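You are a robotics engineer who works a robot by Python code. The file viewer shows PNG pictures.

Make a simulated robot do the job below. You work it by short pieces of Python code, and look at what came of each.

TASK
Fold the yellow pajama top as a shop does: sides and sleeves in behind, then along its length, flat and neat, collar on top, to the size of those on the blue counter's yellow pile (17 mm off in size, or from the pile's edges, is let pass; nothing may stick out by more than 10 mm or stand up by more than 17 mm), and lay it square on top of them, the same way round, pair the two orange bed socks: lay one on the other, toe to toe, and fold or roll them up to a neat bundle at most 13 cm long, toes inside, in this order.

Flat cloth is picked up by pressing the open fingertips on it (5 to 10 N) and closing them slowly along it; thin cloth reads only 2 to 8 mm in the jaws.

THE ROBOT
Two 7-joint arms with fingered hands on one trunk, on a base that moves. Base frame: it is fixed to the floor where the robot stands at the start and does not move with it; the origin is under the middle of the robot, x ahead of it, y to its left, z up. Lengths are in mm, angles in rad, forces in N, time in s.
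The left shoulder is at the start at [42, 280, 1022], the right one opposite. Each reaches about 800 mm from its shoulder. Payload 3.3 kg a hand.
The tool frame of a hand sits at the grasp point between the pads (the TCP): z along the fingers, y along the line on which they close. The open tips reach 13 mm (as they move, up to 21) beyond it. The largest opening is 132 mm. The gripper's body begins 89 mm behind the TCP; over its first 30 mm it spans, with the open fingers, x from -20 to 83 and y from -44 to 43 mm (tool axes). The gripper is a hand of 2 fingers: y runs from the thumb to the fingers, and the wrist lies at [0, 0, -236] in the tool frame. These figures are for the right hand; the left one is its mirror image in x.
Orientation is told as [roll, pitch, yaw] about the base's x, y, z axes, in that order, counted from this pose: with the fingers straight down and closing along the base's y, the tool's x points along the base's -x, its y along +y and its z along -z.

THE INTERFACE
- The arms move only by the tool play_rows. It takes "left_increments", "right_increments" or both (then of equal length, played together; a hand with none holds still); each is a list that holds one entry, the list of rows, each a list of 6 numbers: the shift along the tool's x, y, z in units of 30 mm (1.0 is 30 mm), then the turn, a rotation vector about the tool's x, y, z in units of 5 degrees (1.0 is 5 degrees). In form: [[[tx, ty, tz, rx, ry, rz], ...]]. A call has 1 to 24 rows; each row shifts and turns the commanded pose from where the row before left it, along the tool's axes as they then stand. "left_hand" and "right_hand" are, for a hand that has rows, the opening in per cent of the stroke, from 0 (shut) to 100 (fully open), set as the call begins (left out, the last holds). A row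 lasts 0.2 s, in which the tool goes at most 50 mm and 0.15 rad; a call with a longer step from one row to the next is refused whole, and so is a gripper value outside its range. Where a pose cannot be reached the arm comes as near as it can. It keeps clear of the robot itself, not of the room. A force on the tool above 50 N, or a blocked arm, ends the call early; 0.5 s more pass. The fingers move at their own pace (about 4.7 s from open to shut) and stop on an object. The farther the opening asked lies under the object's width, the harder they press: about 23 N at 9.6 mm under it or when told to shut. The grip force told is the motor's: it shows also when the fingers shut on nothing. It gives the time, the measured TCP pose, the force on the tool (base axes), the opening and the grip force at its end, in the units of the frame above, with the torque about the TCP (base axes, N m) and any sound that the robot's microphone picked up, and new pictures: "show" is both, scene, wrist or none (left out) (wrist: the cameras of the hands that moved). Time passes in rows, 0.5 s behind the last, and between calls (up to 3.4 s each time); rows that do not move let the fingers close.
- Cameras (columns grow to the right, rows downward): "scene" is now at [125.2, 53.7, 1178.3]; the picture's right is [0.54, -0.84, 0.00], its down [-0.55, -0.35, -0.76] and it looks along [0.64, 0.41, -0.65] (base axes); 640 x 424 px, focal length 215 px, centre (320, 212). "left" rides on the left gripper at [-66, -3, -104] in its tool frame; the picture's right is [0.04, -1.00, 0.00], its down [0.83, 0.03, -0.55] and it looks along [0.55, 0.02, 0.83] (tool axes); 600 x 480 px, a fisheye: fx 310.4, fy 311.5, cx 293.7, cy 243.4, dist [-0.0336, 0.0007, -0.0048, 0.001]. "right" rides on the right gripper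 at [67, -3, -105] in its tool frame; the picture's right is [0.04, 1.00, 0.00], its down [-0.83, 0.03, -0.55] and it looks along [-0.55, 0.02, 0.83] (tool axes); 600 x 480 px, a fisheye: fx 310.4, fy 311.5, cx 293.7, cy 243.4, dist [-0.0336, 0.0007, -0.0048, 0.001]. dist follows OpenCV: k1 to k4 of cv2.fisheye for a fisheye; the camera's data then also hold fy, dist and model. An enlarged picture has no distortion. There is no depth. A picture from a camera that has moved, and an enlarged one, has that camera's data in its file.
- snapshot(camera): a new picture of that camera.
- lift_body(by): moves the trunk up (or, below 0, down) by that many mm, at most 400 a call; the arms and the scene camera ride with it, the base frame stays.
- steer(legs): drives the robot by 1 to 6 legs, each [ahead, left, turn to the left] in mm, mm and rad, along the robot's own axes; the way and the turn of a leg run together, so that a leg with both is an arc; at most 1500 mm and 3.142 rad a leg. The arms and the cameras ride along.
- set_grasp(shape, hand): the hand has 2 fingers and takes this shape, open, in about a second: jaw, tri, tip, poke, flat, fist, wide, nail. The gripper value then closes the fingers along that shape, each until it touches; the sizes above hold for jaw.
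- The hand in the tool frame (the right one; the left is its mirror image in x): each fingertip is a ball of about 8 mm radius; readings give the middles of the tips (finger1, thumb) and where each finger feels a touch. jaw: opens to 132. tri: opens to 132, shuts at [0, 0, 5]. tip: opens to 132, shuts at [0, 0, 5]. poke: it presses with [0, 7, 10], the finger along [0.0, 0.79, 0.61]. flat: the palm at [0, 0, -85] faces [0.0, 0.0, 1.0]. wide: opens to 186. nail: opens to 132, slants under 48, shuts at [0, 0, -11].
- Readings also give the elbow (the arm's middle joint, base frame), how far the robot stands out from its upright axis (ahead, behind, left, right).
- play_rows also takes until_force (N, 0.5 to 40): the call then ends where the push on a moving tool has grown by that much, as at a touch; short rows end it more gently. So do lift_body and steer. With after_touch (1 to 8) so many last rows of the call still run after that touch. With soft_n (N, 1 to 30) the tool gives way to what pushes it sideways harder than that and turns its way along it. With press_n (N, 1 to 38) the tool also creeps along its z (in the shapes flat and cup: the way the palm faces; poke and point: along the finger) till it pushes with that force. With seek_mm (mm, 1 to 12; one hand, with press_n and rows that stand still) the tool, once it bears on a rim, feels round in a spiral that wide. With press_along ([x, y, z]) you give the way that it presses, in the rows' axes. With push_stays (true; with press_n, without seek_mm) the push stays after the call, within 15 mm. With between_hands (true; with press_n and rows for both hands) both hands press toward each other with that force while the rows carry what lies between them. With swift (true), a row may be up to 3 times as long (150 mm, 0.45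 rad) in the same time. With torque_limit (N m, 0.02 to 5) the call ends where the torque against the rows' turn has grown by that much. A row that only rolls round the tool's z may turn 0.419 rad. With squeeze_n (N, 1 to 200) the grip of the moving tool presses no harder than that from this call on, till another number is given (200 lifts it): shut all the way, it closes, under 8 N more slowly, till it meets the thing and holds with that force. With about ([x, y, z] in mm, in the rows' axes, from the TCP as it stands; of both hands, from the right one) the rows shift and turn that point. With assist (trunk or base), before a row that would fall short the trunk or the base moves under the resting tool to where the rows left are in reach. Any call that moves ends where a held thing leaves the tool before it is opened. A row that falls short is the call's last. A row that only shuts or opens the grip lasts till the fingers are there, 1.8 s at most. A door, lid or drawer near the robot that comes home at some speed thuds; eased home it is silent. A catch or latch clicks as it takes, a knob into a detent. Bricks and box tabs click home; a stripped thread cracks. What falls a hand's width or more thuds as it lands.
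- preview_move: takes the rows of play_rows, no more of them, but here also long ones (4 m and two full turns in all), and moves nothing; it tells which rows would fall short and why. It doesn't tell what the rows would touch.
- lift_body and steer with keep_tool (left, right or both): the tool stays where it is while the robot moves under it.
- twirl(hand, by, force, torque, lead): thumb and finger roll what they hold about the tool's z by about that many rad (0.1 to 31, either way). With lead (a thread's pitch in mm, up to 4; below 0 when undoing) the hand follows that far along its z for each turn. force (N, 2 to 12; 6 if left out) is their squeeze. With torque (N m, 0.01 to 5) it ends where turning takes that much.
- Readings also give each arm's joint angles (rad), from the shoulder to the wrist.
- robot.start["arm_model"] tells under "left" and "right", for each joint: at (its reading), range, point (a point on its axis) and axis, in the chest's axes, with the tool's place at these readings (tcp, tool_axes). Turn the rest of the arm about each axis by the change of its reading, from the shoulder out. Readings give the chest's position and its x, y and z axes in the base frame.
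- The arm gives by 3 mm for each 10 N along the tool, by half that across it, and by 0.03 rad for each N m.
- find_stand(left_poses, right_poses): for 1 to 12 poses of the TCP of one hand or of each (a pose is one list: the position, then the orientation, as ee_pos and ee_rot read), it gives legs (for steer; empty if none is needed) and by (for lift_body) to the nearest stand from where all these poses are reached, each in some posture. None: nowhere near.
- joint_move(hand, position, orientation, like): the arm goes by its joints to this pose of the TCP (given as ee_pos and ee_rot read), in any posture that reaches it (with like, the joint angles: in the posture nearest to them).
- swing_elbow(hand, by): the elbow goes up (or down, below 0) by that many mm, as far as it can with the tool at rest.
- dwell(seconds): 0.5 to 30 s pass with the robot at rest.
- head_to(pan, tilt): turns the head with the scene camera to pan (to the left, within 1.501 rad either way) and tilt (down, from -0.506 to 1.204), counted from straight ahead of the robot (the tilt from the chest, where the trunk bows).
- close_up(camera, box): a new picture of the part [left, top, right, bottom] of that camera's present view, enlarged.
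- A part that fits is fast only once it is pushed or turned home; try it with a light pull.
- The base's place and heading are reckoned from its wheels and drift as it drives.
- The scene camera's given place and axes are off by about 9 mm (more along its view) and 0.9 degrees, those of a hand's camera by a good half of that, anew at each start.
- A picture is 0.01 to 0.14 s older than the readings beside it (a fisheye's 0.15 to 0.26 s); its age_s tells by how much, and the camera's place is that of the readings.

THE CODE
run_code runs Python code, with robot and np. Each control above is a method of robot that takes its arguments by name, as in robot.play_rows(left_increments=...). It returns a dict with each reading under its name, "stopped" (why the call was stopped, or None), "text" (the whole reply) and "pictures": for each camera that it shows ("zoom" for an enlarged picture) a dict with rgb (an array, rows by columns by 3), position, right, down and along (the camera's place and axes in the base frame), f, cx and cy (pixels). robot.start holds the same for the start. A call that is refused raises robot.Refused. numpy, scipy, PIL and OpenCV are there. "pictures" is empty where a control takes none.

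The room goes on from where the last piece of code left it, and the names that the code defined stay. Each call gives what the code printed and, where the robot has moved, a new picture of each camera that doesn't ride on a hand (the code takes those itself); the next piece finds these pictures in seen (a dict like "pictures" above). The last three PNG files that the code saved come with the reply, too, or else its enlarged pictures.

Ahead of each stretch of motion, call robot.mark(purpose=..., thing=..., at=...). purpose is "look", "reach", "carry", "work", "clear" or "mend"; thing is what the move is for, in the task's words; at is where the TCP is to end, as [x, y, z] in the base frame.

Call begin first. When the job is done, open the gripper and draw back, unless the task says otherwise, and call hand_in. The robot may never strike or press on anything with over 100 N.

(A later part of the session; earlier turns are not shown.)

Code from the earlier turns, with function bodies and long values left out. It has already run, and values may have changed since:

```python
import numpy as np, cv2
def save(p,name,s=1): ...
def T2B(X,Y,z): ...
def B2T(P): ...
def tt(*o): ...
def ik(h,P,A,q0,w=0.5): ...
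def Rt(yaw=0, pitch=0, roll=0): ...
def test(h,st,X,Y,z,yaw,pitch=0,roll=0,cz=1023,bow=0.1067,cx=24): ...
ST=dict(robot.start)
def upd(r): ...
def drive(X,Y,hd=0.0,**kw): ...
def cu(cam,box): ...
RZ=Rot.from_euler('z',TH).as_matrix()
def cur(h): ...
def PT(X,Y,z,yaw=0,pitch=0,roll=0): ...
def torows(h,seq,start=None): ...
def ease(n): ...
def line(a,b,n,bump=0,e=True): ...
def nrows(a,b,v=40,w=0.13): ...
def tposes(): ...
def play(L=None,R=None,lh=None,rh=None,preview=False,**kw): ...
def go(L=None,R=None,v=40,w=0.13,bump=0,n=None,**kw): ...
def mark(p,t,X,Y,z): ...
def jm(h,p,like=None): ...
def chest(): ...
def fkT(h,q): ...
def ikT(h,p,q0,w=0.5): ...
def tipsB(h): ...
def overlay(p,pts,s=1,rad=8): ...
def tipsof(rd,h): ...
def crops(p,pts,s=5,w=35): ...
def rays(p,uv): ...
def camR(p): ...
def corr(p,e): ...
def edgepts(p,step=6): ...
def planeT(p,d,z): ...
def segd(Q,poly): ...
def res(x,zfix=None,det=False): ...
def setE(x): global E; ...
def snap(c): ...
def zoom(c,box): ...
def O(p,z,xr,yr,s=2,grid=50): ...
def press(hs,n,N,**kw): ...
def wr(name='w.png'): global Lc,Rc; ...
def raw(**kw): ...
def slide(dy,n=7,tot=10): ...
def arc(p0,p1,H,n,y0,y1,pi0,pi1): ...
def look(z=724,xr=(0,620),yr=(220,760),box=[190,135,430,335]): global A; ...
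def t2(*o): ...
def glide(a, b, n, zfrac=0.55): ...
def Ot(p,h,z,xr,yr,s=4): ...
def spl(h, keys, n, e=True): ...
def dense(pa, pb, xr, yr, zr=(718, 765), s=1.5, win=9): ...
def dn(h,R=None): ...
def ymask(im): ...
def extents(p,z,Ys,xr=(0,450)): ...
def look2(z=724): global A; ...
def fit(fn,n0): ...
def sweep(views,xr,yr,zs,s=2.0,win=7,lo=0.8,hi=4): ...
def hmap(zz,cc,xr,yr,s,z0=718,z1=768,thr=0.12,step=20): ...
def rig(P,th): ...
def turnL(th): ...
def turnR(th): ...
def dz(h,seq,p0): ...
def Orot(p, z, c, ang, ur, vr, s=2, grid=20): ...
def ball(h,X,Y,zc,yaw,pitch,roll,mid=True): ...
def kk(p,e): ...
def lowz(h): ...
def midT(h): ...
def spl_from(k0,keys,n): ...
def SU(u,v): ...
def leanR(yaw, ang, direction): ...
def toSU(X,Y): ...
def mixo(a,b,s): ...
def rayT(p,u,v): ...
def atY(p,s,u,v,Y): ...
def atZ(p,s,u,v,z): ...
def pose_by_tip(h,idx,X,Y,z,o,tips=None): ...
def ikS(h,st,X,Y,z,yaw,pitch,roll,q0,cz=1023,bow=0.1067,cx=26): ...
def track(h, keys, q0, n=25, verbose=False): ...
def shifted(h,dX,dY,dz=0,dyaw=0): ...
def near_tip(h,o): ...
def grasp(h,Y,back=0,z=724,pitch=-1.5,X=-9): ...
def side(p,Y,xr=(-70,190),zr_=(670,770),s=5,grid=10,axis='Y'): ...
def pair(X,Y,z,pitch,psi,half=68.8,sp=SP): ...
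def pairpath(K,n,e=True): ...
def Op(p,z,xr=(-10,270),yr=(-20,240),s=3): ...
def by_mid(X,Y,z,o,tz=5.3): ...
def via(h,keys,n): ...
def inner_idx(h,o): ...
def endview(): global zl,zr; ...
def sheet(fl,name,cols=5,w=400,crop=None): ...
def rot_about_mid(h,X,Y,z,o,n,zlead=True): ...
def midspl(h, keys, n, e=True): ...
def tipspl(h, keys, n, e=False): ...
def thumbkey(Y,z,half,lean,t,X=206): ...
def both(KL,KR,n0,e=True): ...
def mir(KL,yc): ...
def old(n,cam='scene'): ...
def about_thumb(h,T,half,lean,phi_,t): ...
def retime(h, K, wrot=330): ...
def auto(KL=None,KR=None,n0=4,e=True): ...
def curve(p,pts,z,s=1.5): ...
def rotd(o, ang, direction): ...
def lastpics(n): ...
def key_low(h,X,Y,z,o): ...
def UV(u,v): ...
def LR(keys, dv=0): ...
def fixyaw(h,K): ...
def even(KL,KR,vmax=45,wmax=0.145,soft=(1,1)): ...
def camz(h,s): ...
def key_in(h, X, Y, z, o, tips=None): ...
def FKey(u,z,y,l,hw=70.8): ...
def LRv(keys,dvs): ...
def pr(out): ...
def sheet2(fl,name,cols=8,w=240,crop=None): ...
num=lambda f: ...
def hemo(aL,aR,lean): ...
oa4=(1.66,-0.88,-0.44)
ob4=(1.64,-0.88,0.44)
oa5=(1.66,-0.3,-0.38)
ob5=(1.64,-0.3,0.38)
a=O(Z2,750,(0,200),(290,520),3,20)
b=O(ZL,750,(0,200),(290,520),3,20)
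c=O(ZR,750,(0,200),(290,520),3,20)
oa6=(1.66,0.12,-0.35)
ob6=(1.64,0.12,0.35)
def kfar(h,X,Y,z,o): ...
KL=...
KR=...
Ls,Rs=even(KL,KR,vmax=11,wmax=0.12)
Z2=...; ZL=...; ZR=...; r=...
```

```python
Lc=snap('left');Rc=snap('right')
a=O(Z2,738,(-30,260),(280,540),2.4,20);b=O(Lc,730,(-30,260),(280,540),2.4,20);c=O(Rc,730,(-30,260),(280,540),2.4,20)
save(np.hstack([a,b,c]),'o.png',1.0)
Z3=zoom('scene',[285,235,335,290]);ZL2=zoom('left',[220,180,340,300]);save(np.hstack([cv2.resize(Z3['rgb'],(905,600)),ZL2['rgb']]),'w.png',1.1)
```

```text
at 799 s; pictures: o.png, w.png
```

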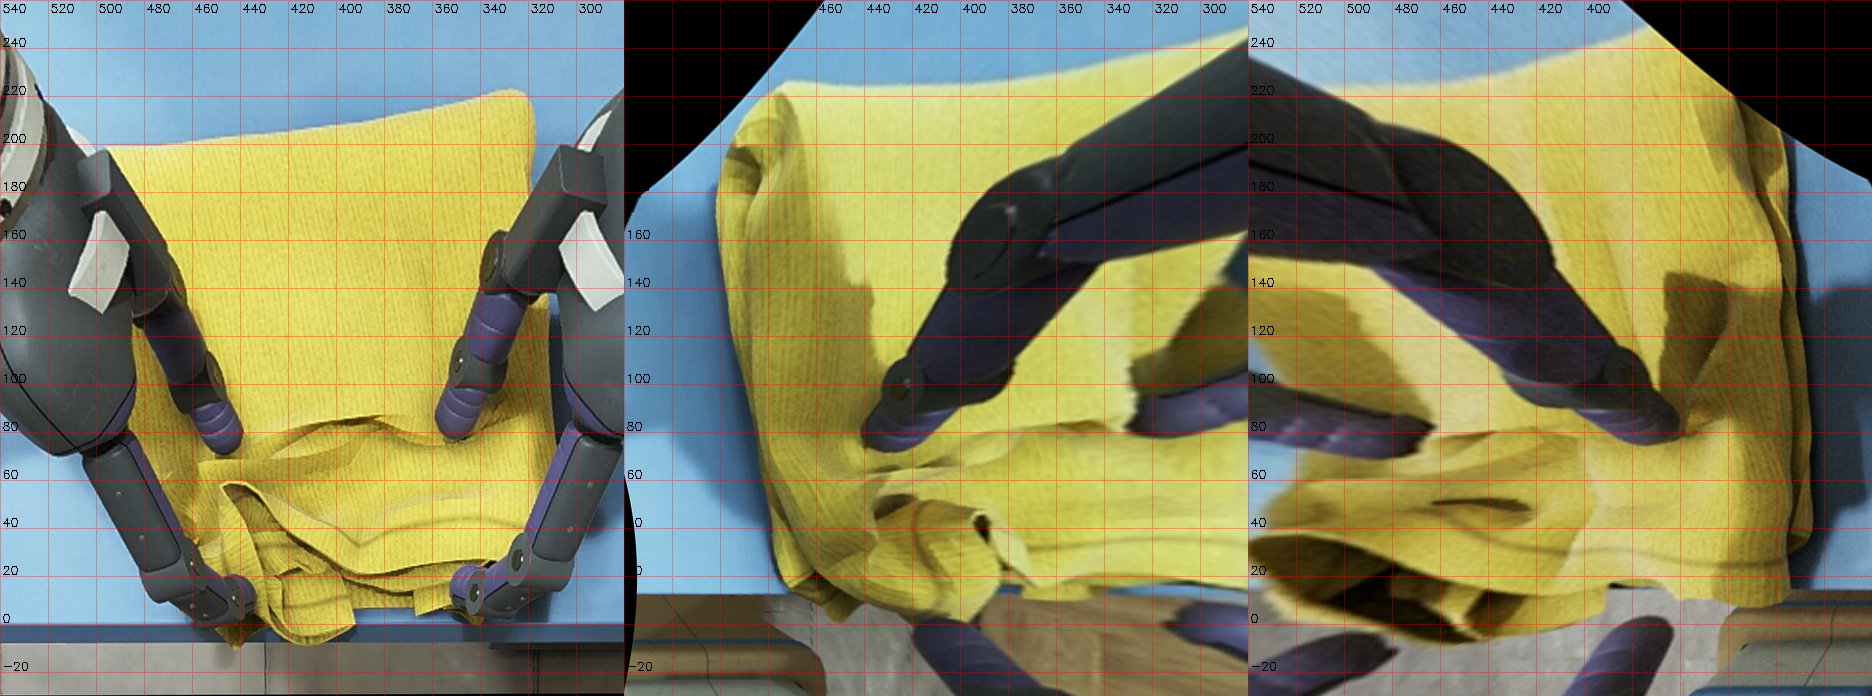

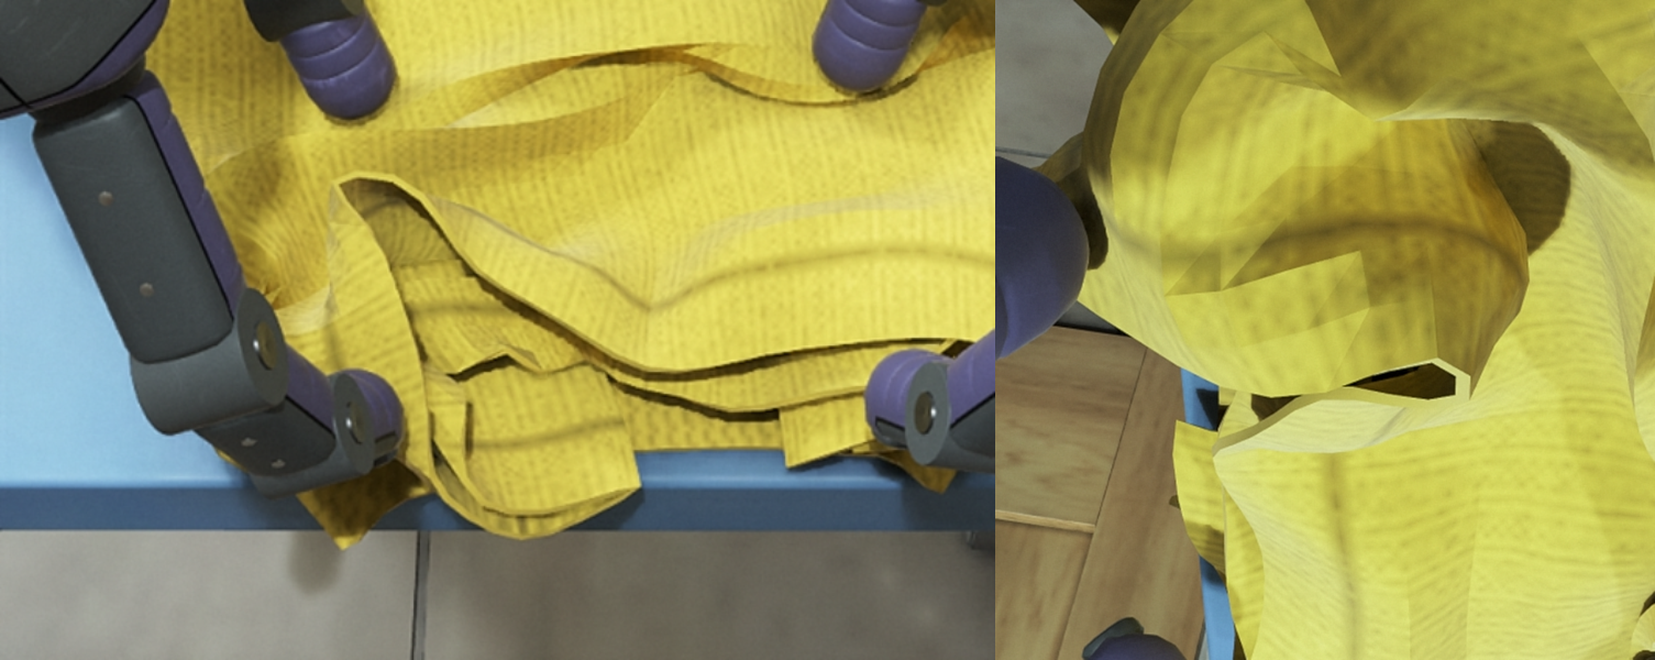

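```python
print('ear top',t2((Z3,1.555,375,178),(ZL2,1.1,1468-995,385)))
KL=[kfar('left',72,447,757,oa6),kfar('left',55,448,763,oa6),kfar('left',30,453,760,oa6),kfar('left',8,459,755,oa6)]
KR=[kfar('right',80,350,760,ob6),kfar('right',80,340,778,ob6),kfar('right',80,325,790,ob6),kfar('right',80,310,795,ob6)]
Ls,Rs=even(KL,KR,vmax=11,wmax=0.12)
print(len(Ls));r=play(Ls,Rs,preview=True)
if 'every row is in reach' in r['text']:
    r=play(Ls,Rs)
    Z2=zoom('scene',[260,180,380,300]);save(Z2,'z2.png',1.5)
    ZR=zoom('right',[60,60,460,400]);ZL=zoom('left',[200,100,560,400]);save(np.hstack([ZL['rgb'],ZR['rgb']]),'w.png',1.3)
```

```text
ear top (array([ 46.8, 438. , 762.3]), array([1.1, 1.1]))
9
every row is in reach
left fingertips at the last pose, as now bent (base frame): [[206.0, 436.0, 764.0], [271.0, 465.0, 754.0]]
right fingertips at the last pose, as now bent (base frame): [[322.0, 320.0, 803.0], [388.0, 348.0, 796.0]]
left T [-26.9 458.3 765.2] yaw,roll,pitch [ 1.664 -0.353  0.118] F [0.3, 0.5, 0.3] open 54.6 grip 0.1 tips [[-0.4, 35.7, 5.8], [0.4, -35.8, 5.1]] q [1.984, 0.358, -1.836, 2.185, -0.904, 0.166, 0.408]
right T [ 45.3 306.2 803.9] yaw,roll,pitch [1.633 0.353 0.118] F [-0.9, -0.8, 0.3] open 55.2 grip 0.2 tips [[0.0, 36.6, 5.3], [0.5, -36.0, 5.7]] q [2.035, 0.485, -1.801, 1.946, -1.031, 0.408, -0.037]
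t 801.1 stopped None base [-3.12687e+02  4.04654e+02  3.37000e-01] chest [-285.  403. 1026.]
["left joints allow a turn about the tool's z of: [3.491, -2.618]", "right joints allow a turn about the tool's z of: [3.142, -3.142]"]
at 801 s; pictures: scene, z2.png, w.png
```

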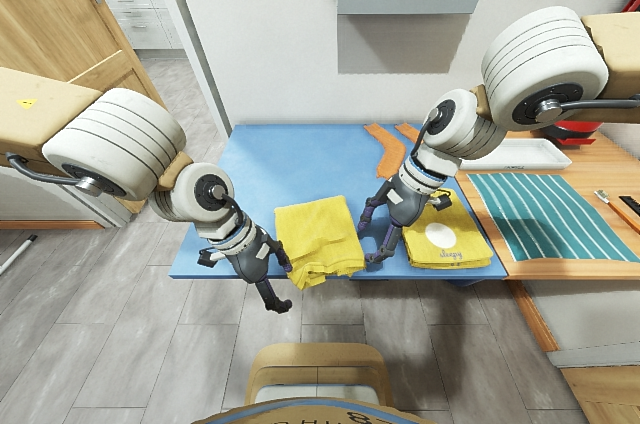

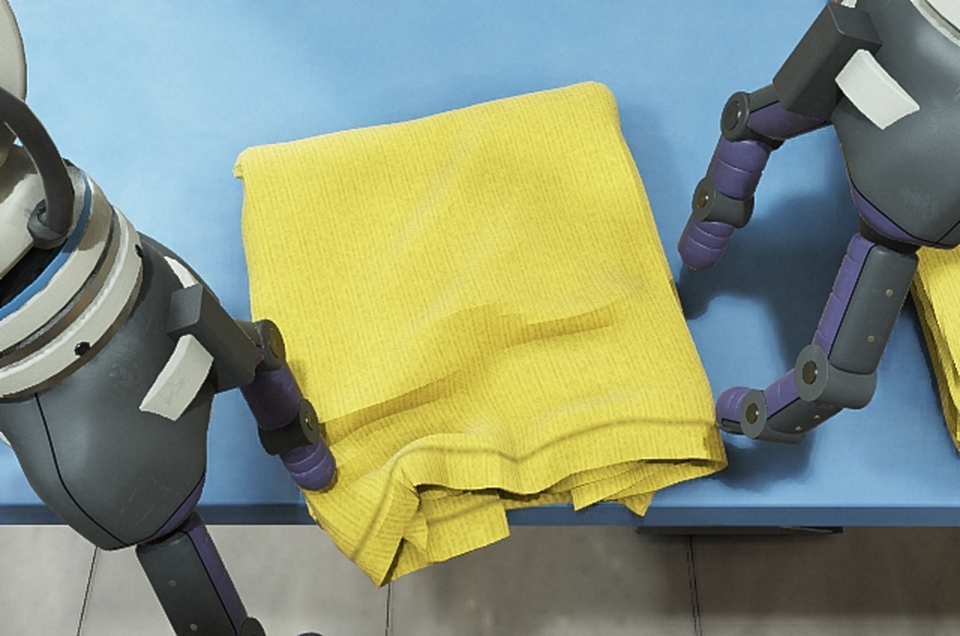

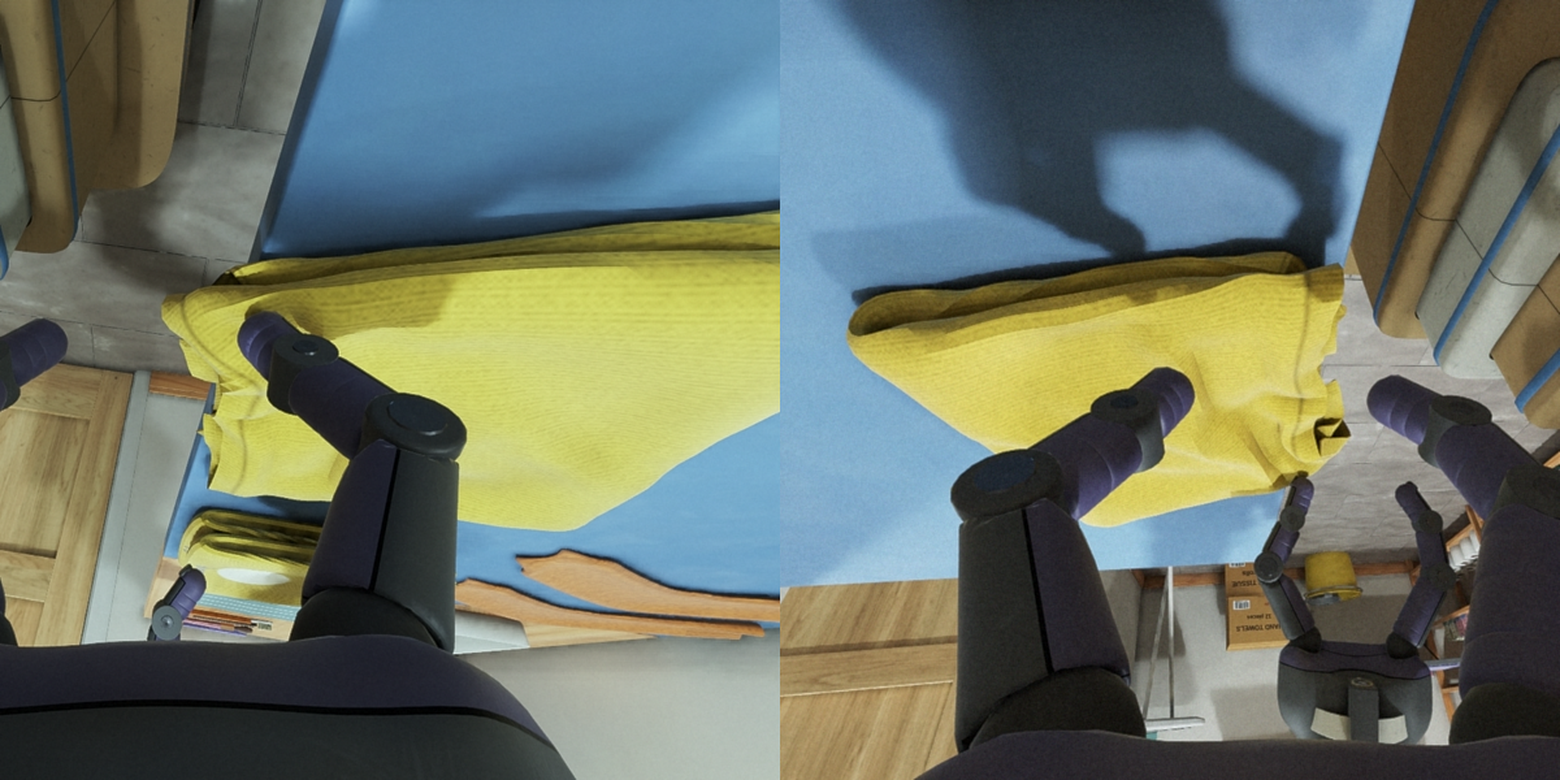

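```python
mark('clear','yellow pajama top',20,520,805)
KL=[kfar('left',10,461,768,oa6),kfar('left',25,485,788,oa6),kfar('left',50,520,795,oa6)]
Ls,_=even(KL,None,vmax=20,wmax=0.12)
r=play(Ls,None)
Z2=zoom('scene',[260,180,380,300]);save(Z2,'z2.png',1.5)
ZR=zoom('right',[130,110,450,400]);ZL=zoom('left',[170,150,520,400]);save(np.hstack([ZL['rgb'],ZR['rgb']]),'w.png',1.3)
save(O(Z2,738,(-50,250),(280,540),3,20),'o.png')
```

```text
left T [ 15.4 519.2 804.7] yaw,roll,pitch [ 1.654 -0.354  0.123] F [-0.1, -0.3, 0.2] open 54.6 grip 0.1 tips [[-0.4, 35.7, 5.8], [0.4, -35.8, 5.1]] q [2.103, 0.562, -1.866, 2.108, -0.958, 0.393, 0.182]
right T [ 45.3 306.7 803.9] yaw,roll,pitch [1.633 0.351 0.12 ] F [-0.9, -0.4, 0.2] open 55.2 grip 0.0 tips [[0.0, 36.6, 5.3], [0.5, -36.0, 5.7]] q [2.033, 0.483, -1.801, 1.946, -1.031, 0.407, -0.037]
t 802.7 stopped None base [-3.12687e+02  4.04654e+02  3.37000e-01] chest [-285.  403. 1027.]
["left joints allow a turn about the tool's z of: [3.142, -2.793]"]
at 803 s; pictures: scene, z2.png, w.png, o.png
```

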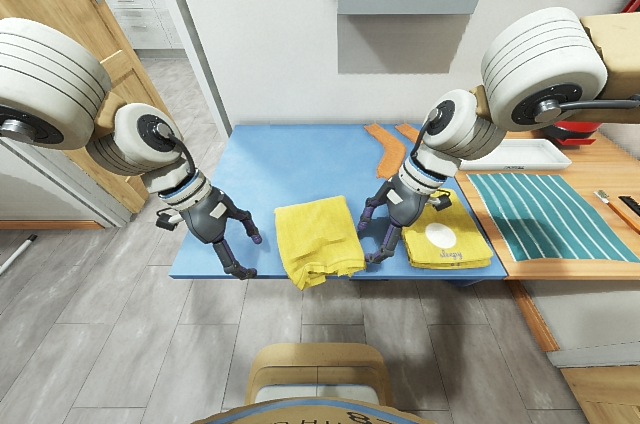

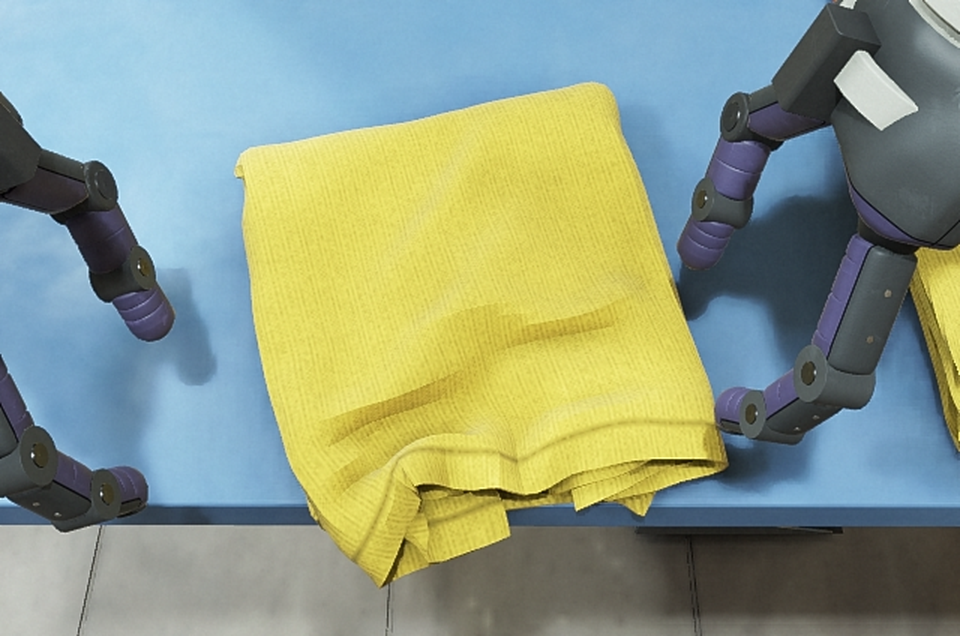

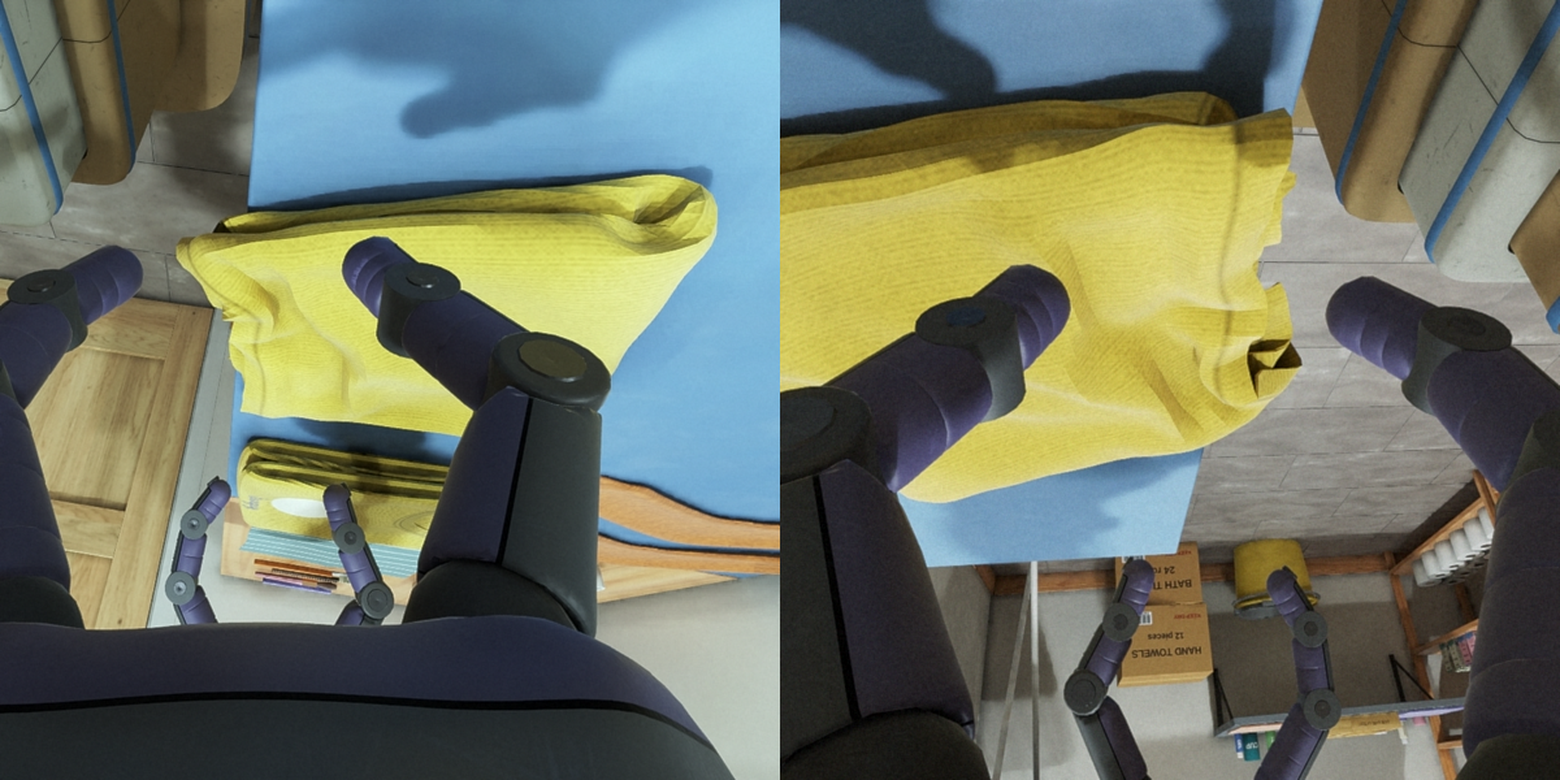

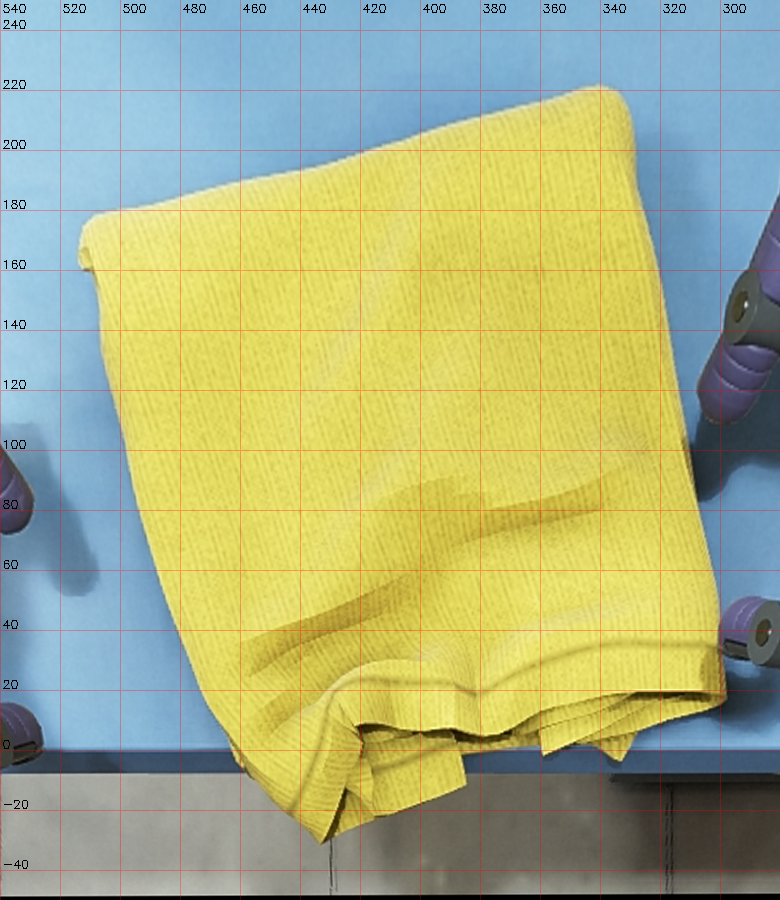

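```python
def oSt(a,p=0.07): return leanR(1.571+a,0,0),
oa7=rotd(leanR(1.571+0.22,0.35,1.571+0.22),0.07,0.22);ob7=rotd(leanR(1.571+0.22,0.35,-1.571+0.22),0.07,0.22)
oa8=(1.6,0.07,-0.35);ob8=(1.6,0.07,0.35)
mark('work','yellow pajama top, top layer',137,460,755)
KL=[kfar('left',95,485,785,mixo(oa6,oa7,0.5)),kfar('left',115,462,766,oa7),kfar('left',117,459,748,oa7)]
KR=[kfar('right',120,330,787,mixo(ob6,ob7,0.5)),kfar('right',141,349,766,ob7),kfar('right',143,352,748,ob7)]
Ls,Rs=even(KL,KR,vmax=20,wmax=0.12)
r=play(Ls,Rs)
Z2a=zoom('scene',[260,180,380,300]);ZR0=zoom('right',[110,110,450,400]);ZL0=zoom('left',[150,110,490,400])
S=np.array([0.08,0.22,0.36,0.5])
Ls=[by_mid(*kfar('left',117+55*s,459+s,748,mixo(oa7,oa8,s))[:3],mixo(oa7,oa8,s)) for s in S]
Rs=[by_mid(*kfar('right',143+29*s,352-2*s,748,mixo(ob7,ob8,s))[:3],mixo(ob7,ob8,s)) for s in S]
r=play(Ls,Rs)
Z2=zoom('scene',[260,180,380,300]);save(np.hstack([O(Z2a,738,(-50,270),(280,540),3,20),O(Z2,738,(-50,270),(280,540),3,20)]),'o.png')
ZR=zoom('right',[110,110,450,400]);ZL=zoom('left',[150,110,490,400]);save(np.vstack([np.hstack([ZL0['rgb'],ZR0['rgb']]),np.hstack([ZL['rgb'],ZR['rgb']])]),'w.png',1.1)
```

```text
left T [ 82.  453.8 754.3] yaw,roll,pitch [ 1.8   -0.346 -0.01 ] F [-0.1, 0.4, 0.5] open 54.6 grip 0.1 tips [[-0.4, 35.7, 5.8], [0.4, -35.8, 5.1]] q [1.97, 0.291, -1.923, 1.815, -0.892, 0.208, 0.237]
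right T [108.6 343.  755.5] yaw,roll,pitch [1.808 0.32  0.148] F [-1.1, -0.4, 0.2] open 55.2 grip 0.1 tips [[0.0, 36.6, 5.3], [0.5, -36.0, 5.7]] q [1.936, 0.218, -1.937, 1.484, -0.988, 0.499, -0.408]
t 804.5 stopped None base [-3.12687e+02  4.04654e+02  3.37000e-01] chest [-284.  403. 1026.]
["left joints allow a turn about the tool's z of: [3.491, -2.967]", "right joints allow a turn about the tool's z of: [3.665, -2.967]"]
left T [109.8 457.3 755.8] yaw,roll,pitch [ 1.712 -0.359  0.026] F [-0.2, 0.3, 0.4] open 54.6 grip 0.1 tips [[-0.4, 35.7, 5.8], [0.4, -35.8, 5.1]] q [1.965, 0.271, -1.955, 1.649, -0.878, 0.333, 0.045]
right T [123.1 344.8 756.7] yaw,roll,pitch [1.698 0.341 0.109] F [-1.1, -0.6, 0.1] open 55.2 grip 0.0 tips [[0.0, 36.6, 5.3], [0.5, -36.0, 5.7]] q [1.922, 0.227, -1.918, 1.457, -0.988, 0.466, -0.335]
t 805.8 stopped None base [-3.12687e+02  4.04654e+02  3.37000e-01] chest [-284.  403. 1026.]
["left joints allow a turn about the tool's z of: [3.316, -3.142]", "right joints allow a turn about the tool's z of: [3.491, -2.967]"]
at 807 s; pictures: scene, o.png, w.png
```

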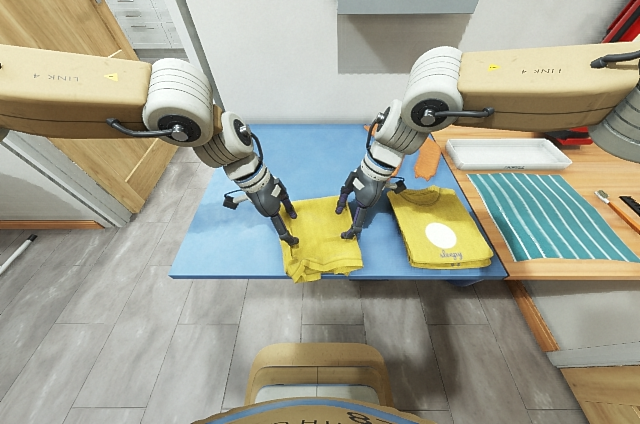

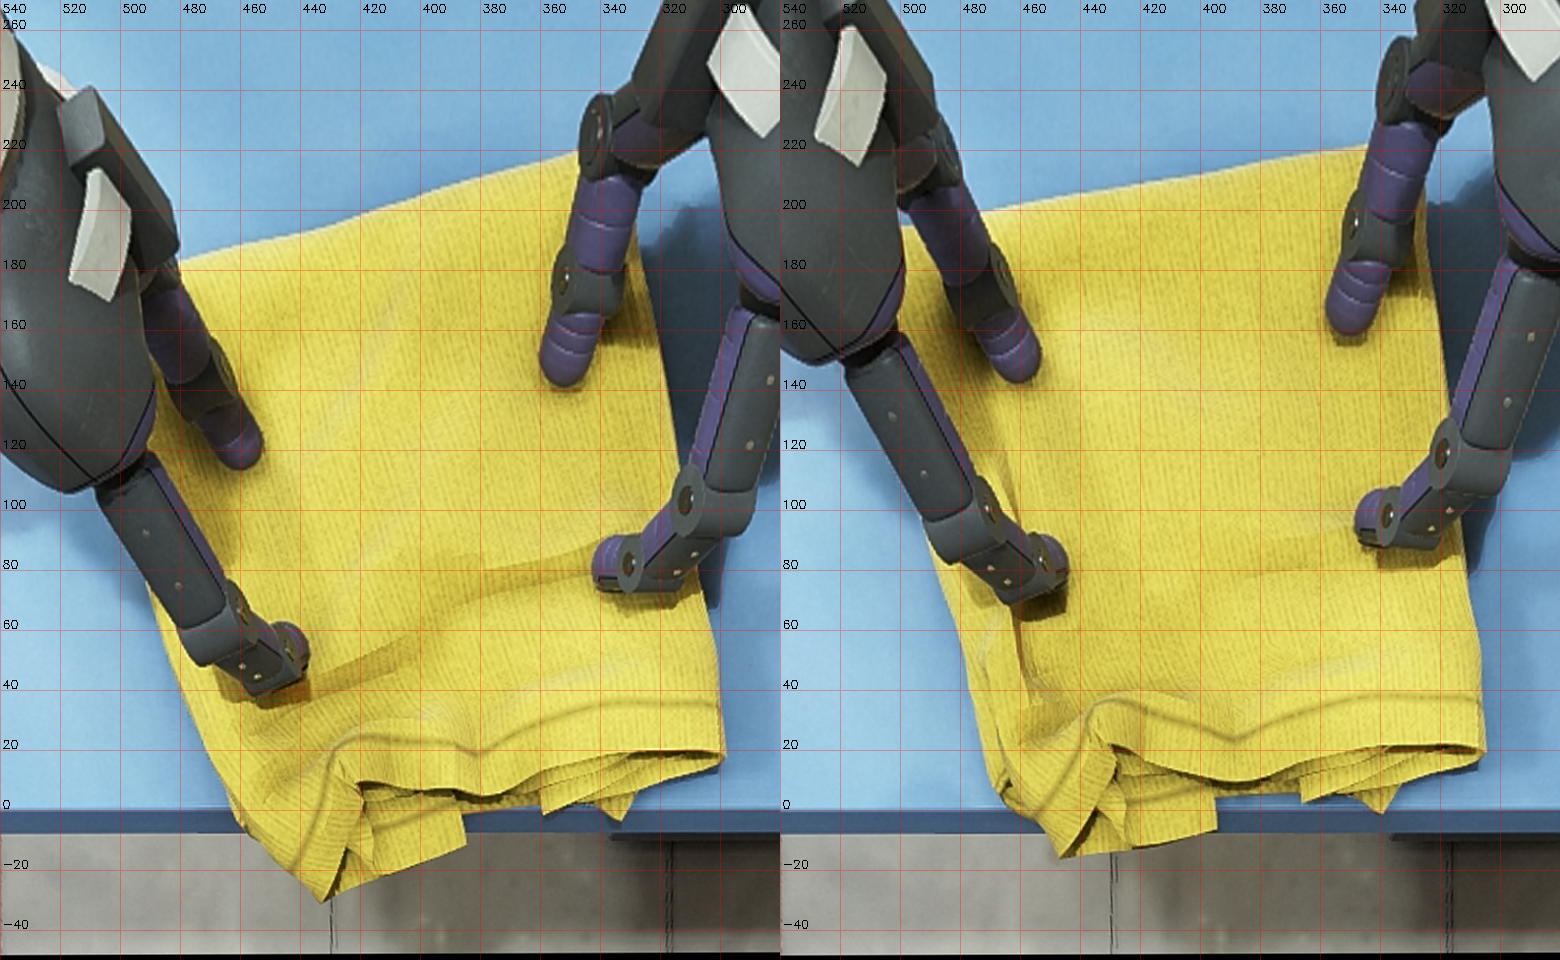

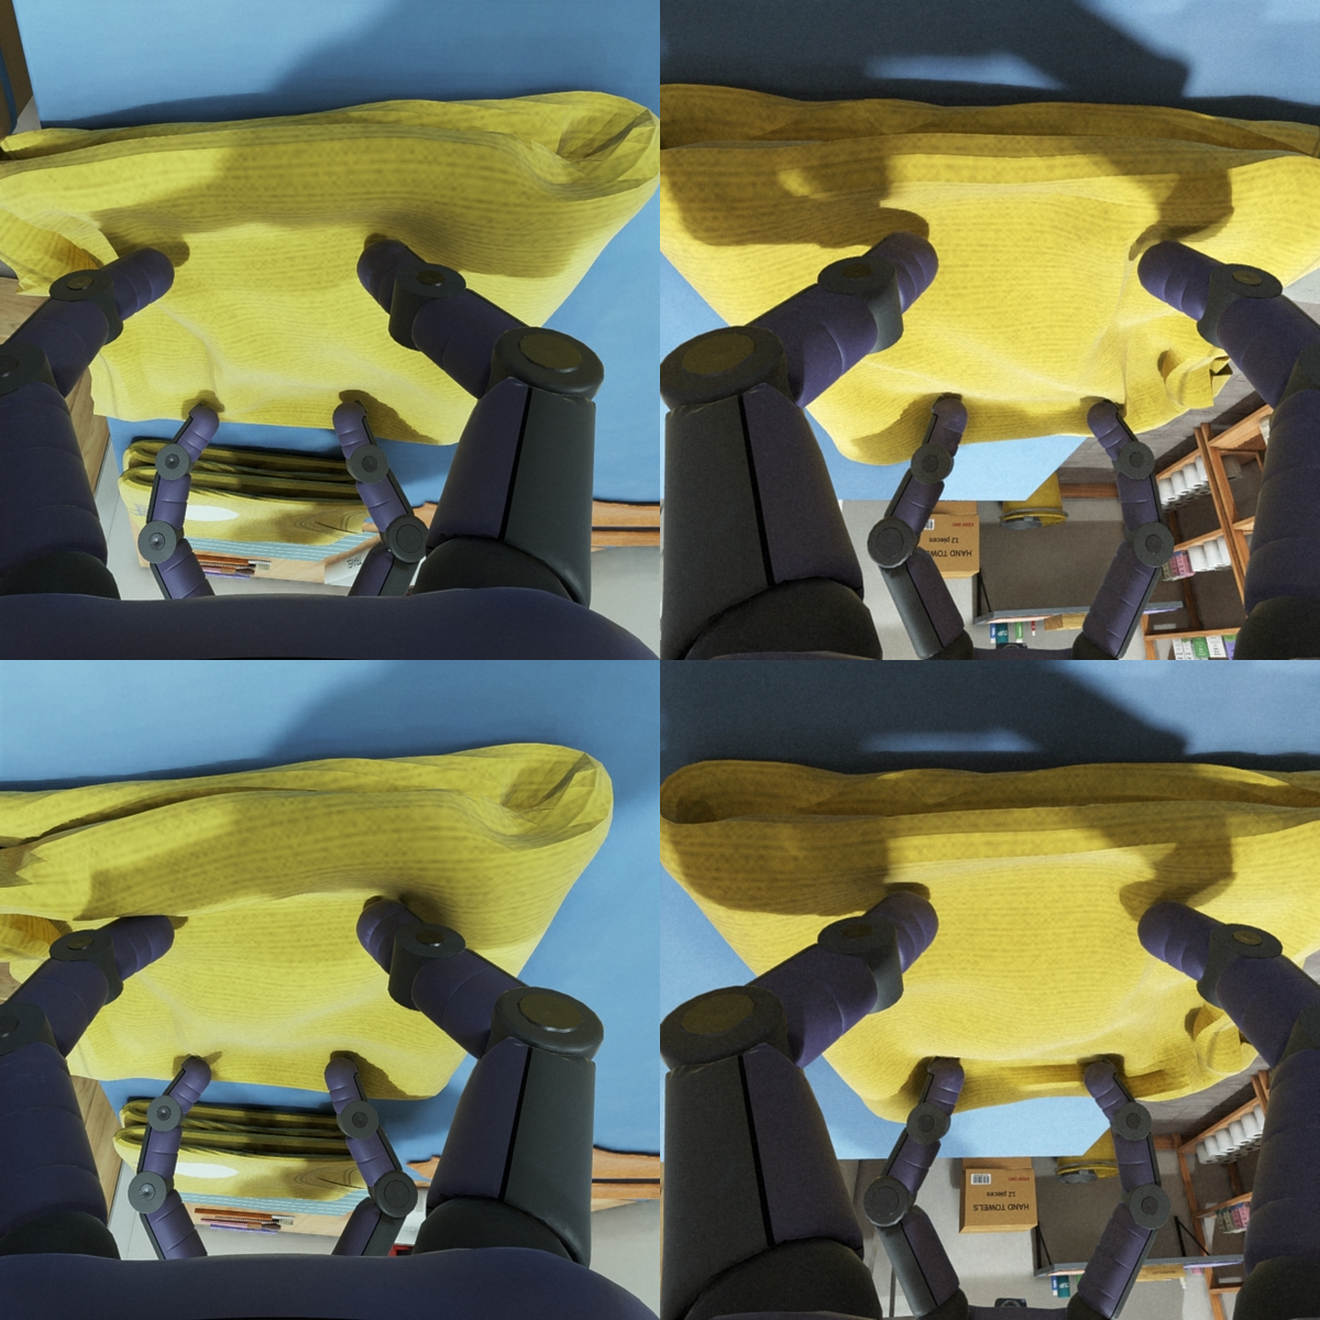

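```python
S=np.array([0.52,0.62,0.74,0.86,0.95,1.0])
Ls=[by_mid(*kfar('left',117+52*s,459+s,747,mixo(oa7,oa8,s))[:3],mixo(oa7,oa8,s)) for s in S]
Rs=[by_mid(*kfar('right',143+29*s,352-2*s,744,mixo(ob7,ob8,s))[:3],mixo(ob7,ob8,s)) for s in S]
r=play(Ls,Rs)
Z2=zoom('scene',[260,180,380,300]);save(O(Z2,738,(-50,270),(280,540),3,20),'o.png')
Z3=zoom('scene',[280,240,370,300]);save(Z3,'z3.png',1.8)
ZR=zoom('right',[110,110,590,400]);ZL=zoom('left',[10,110,490,400]);save(np.hstack([ZL['rgb'],ZR['rgb']]),'w.png',1.4)
```

```text
left T [133.8 460.7 754.9] yaw,roll,pitch [ 1.599 -0.347  0.072] F [-0.3, -0.1, 0.1] open 54.6 grip 0.1 tips [[-0.4, 35.7, 5.8], [0.4, -35.8, 5.1]] q [1.967, 0.202, -2.012, 1.456, -0.876, 0.48, -0.15]
right T [136.1 347.4 751.3] yaw,roll,pitch [1.604 0.348 0.069] F [-1.0, -0.6, 0.0] open 55.2 grip 0.0 tips [[0.0, 36.6, 5.3], [0.5, -36.0, 5.7]] q [1.92, 0.215, -1.943, 1.435, -0.949, 0.442, -0.253]
t 808.5 stopped None base [-3.12687e+02  4.04654e+02  3.37000e-01] chest [-284.  403. 1026.]
["left joints allow a turn about the tool's z of: [3.142, -3.491]", "right joints allow a turn about the tool's z of: [3.491, -3.142]"]
at 810 s; pictures: scene, o.png, z3.png, w.png
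```

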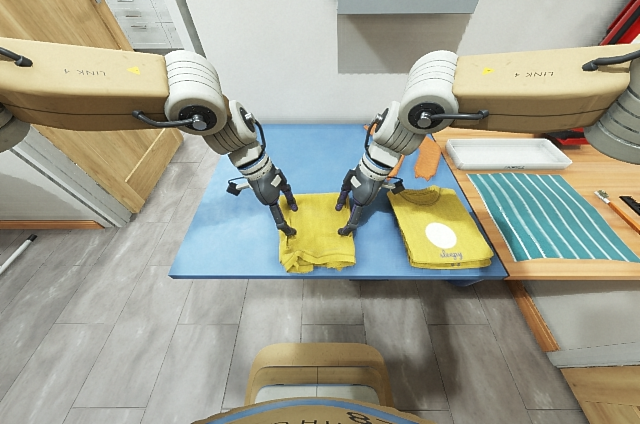

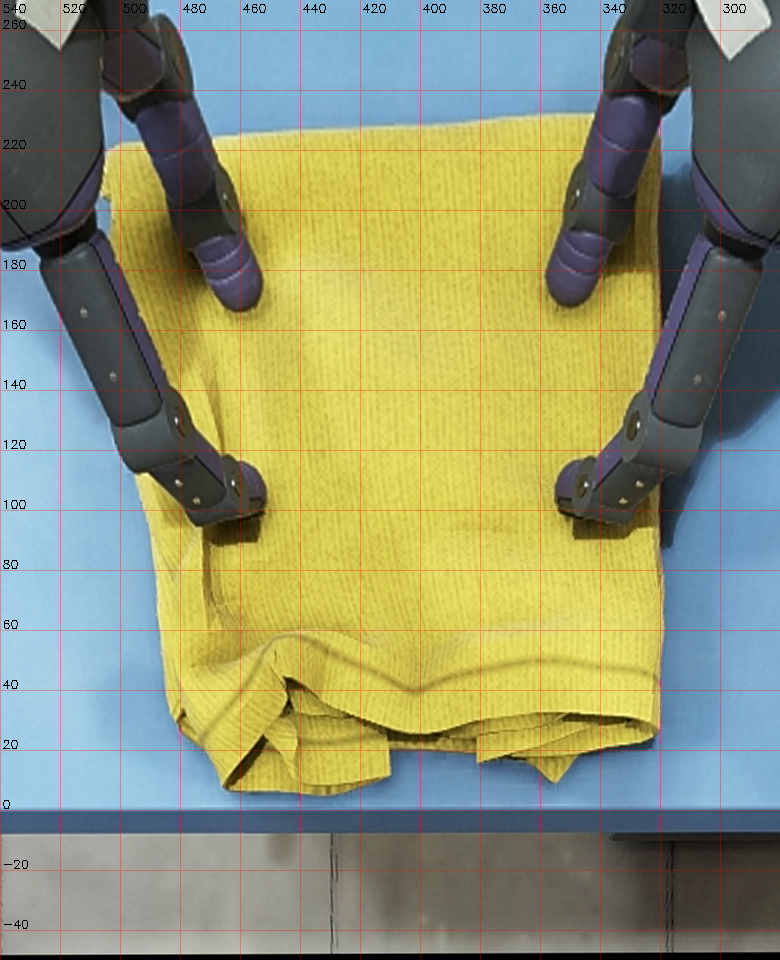

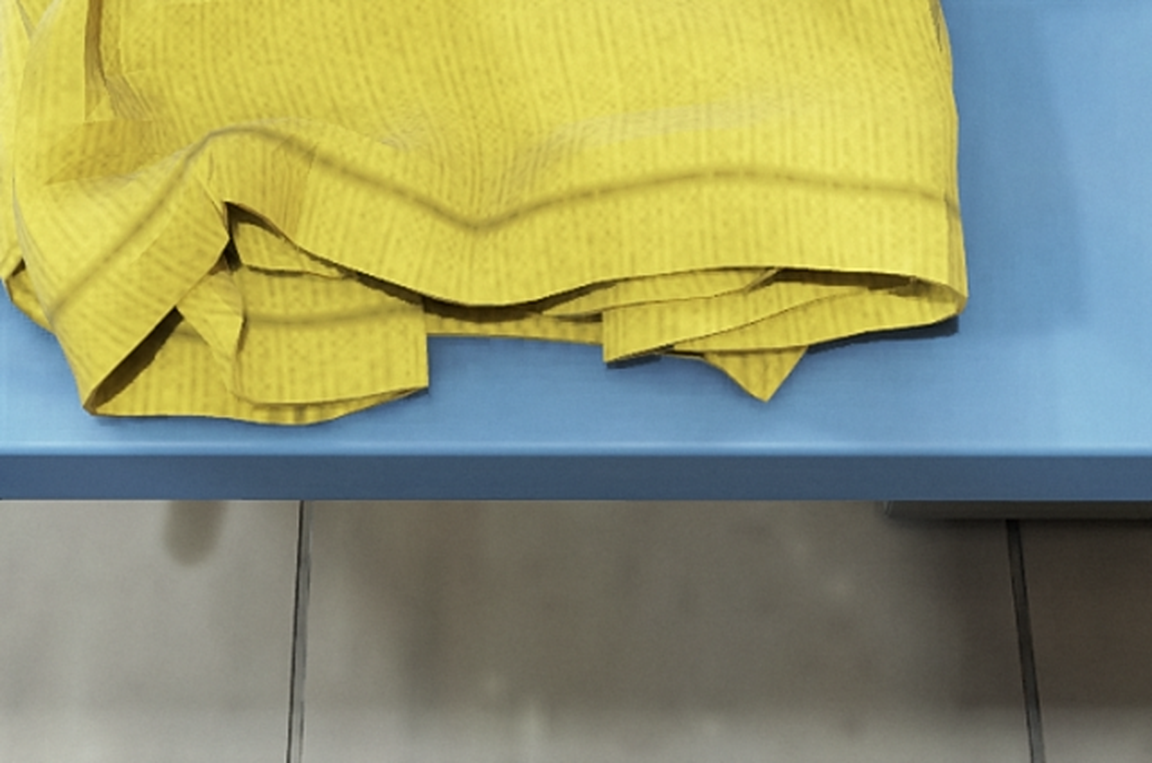

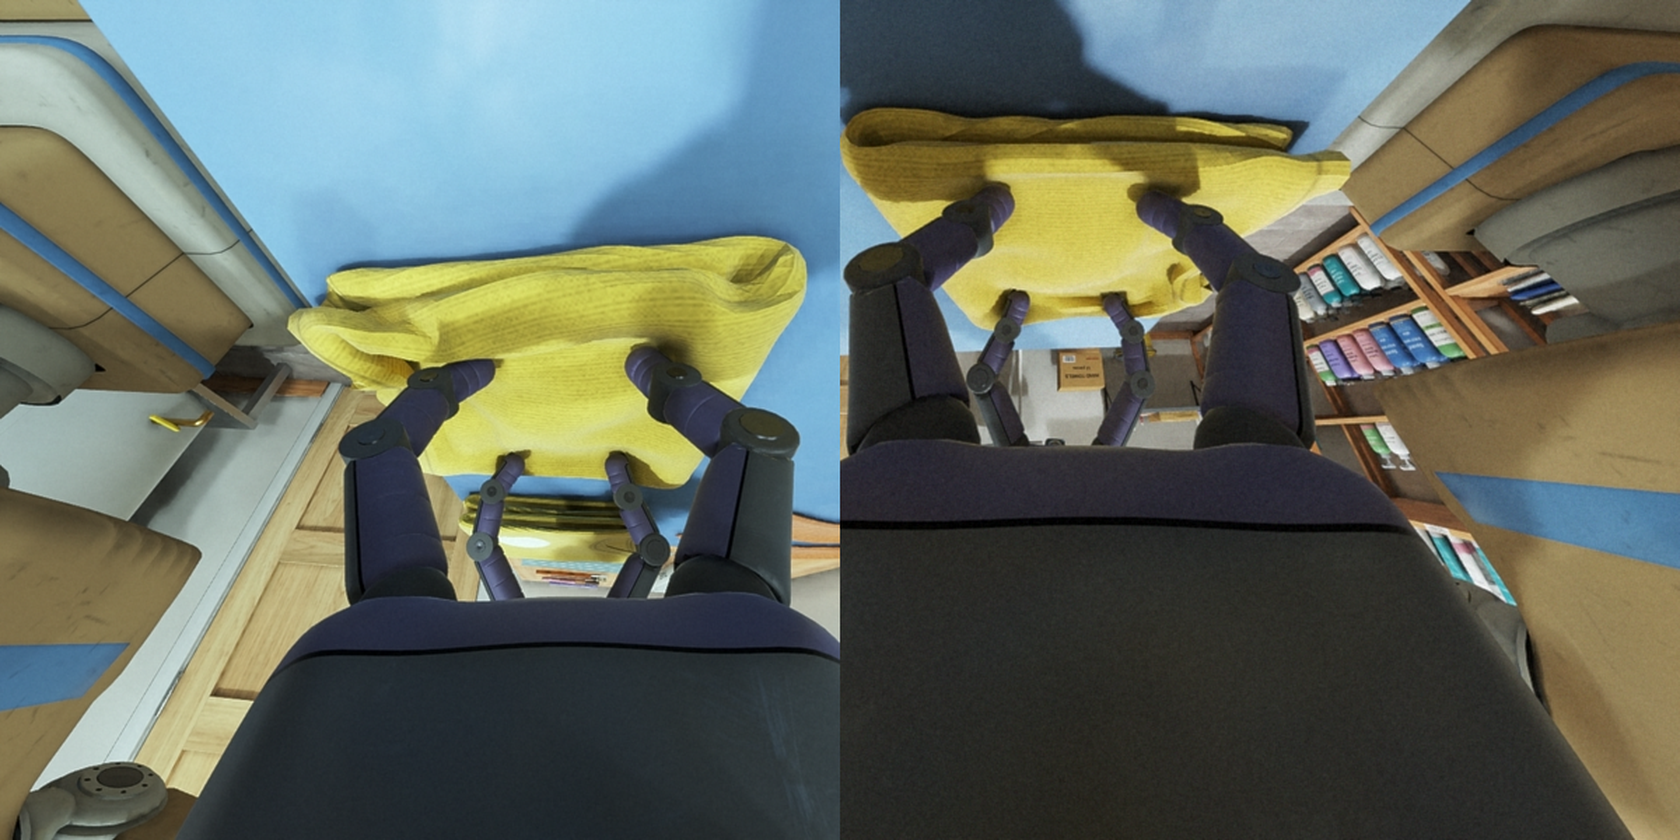

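```python
Z3=zoom('scene',[272,240,362,300]);save(Z3,'z3.png',1.8)
ZLs=zoom('left',[90,200,230,320]);save(ZLs,'zl.png',1.4)
ZRs=zoom('right',[400,150,540,290]);save(ZRs,'zr.png',1.4)
save(O(Z3,724,(-10,110),(300,510),6,10),'o.png')
```

```text
at 812 s; pictures: zl.png, zr.png, o.png
```

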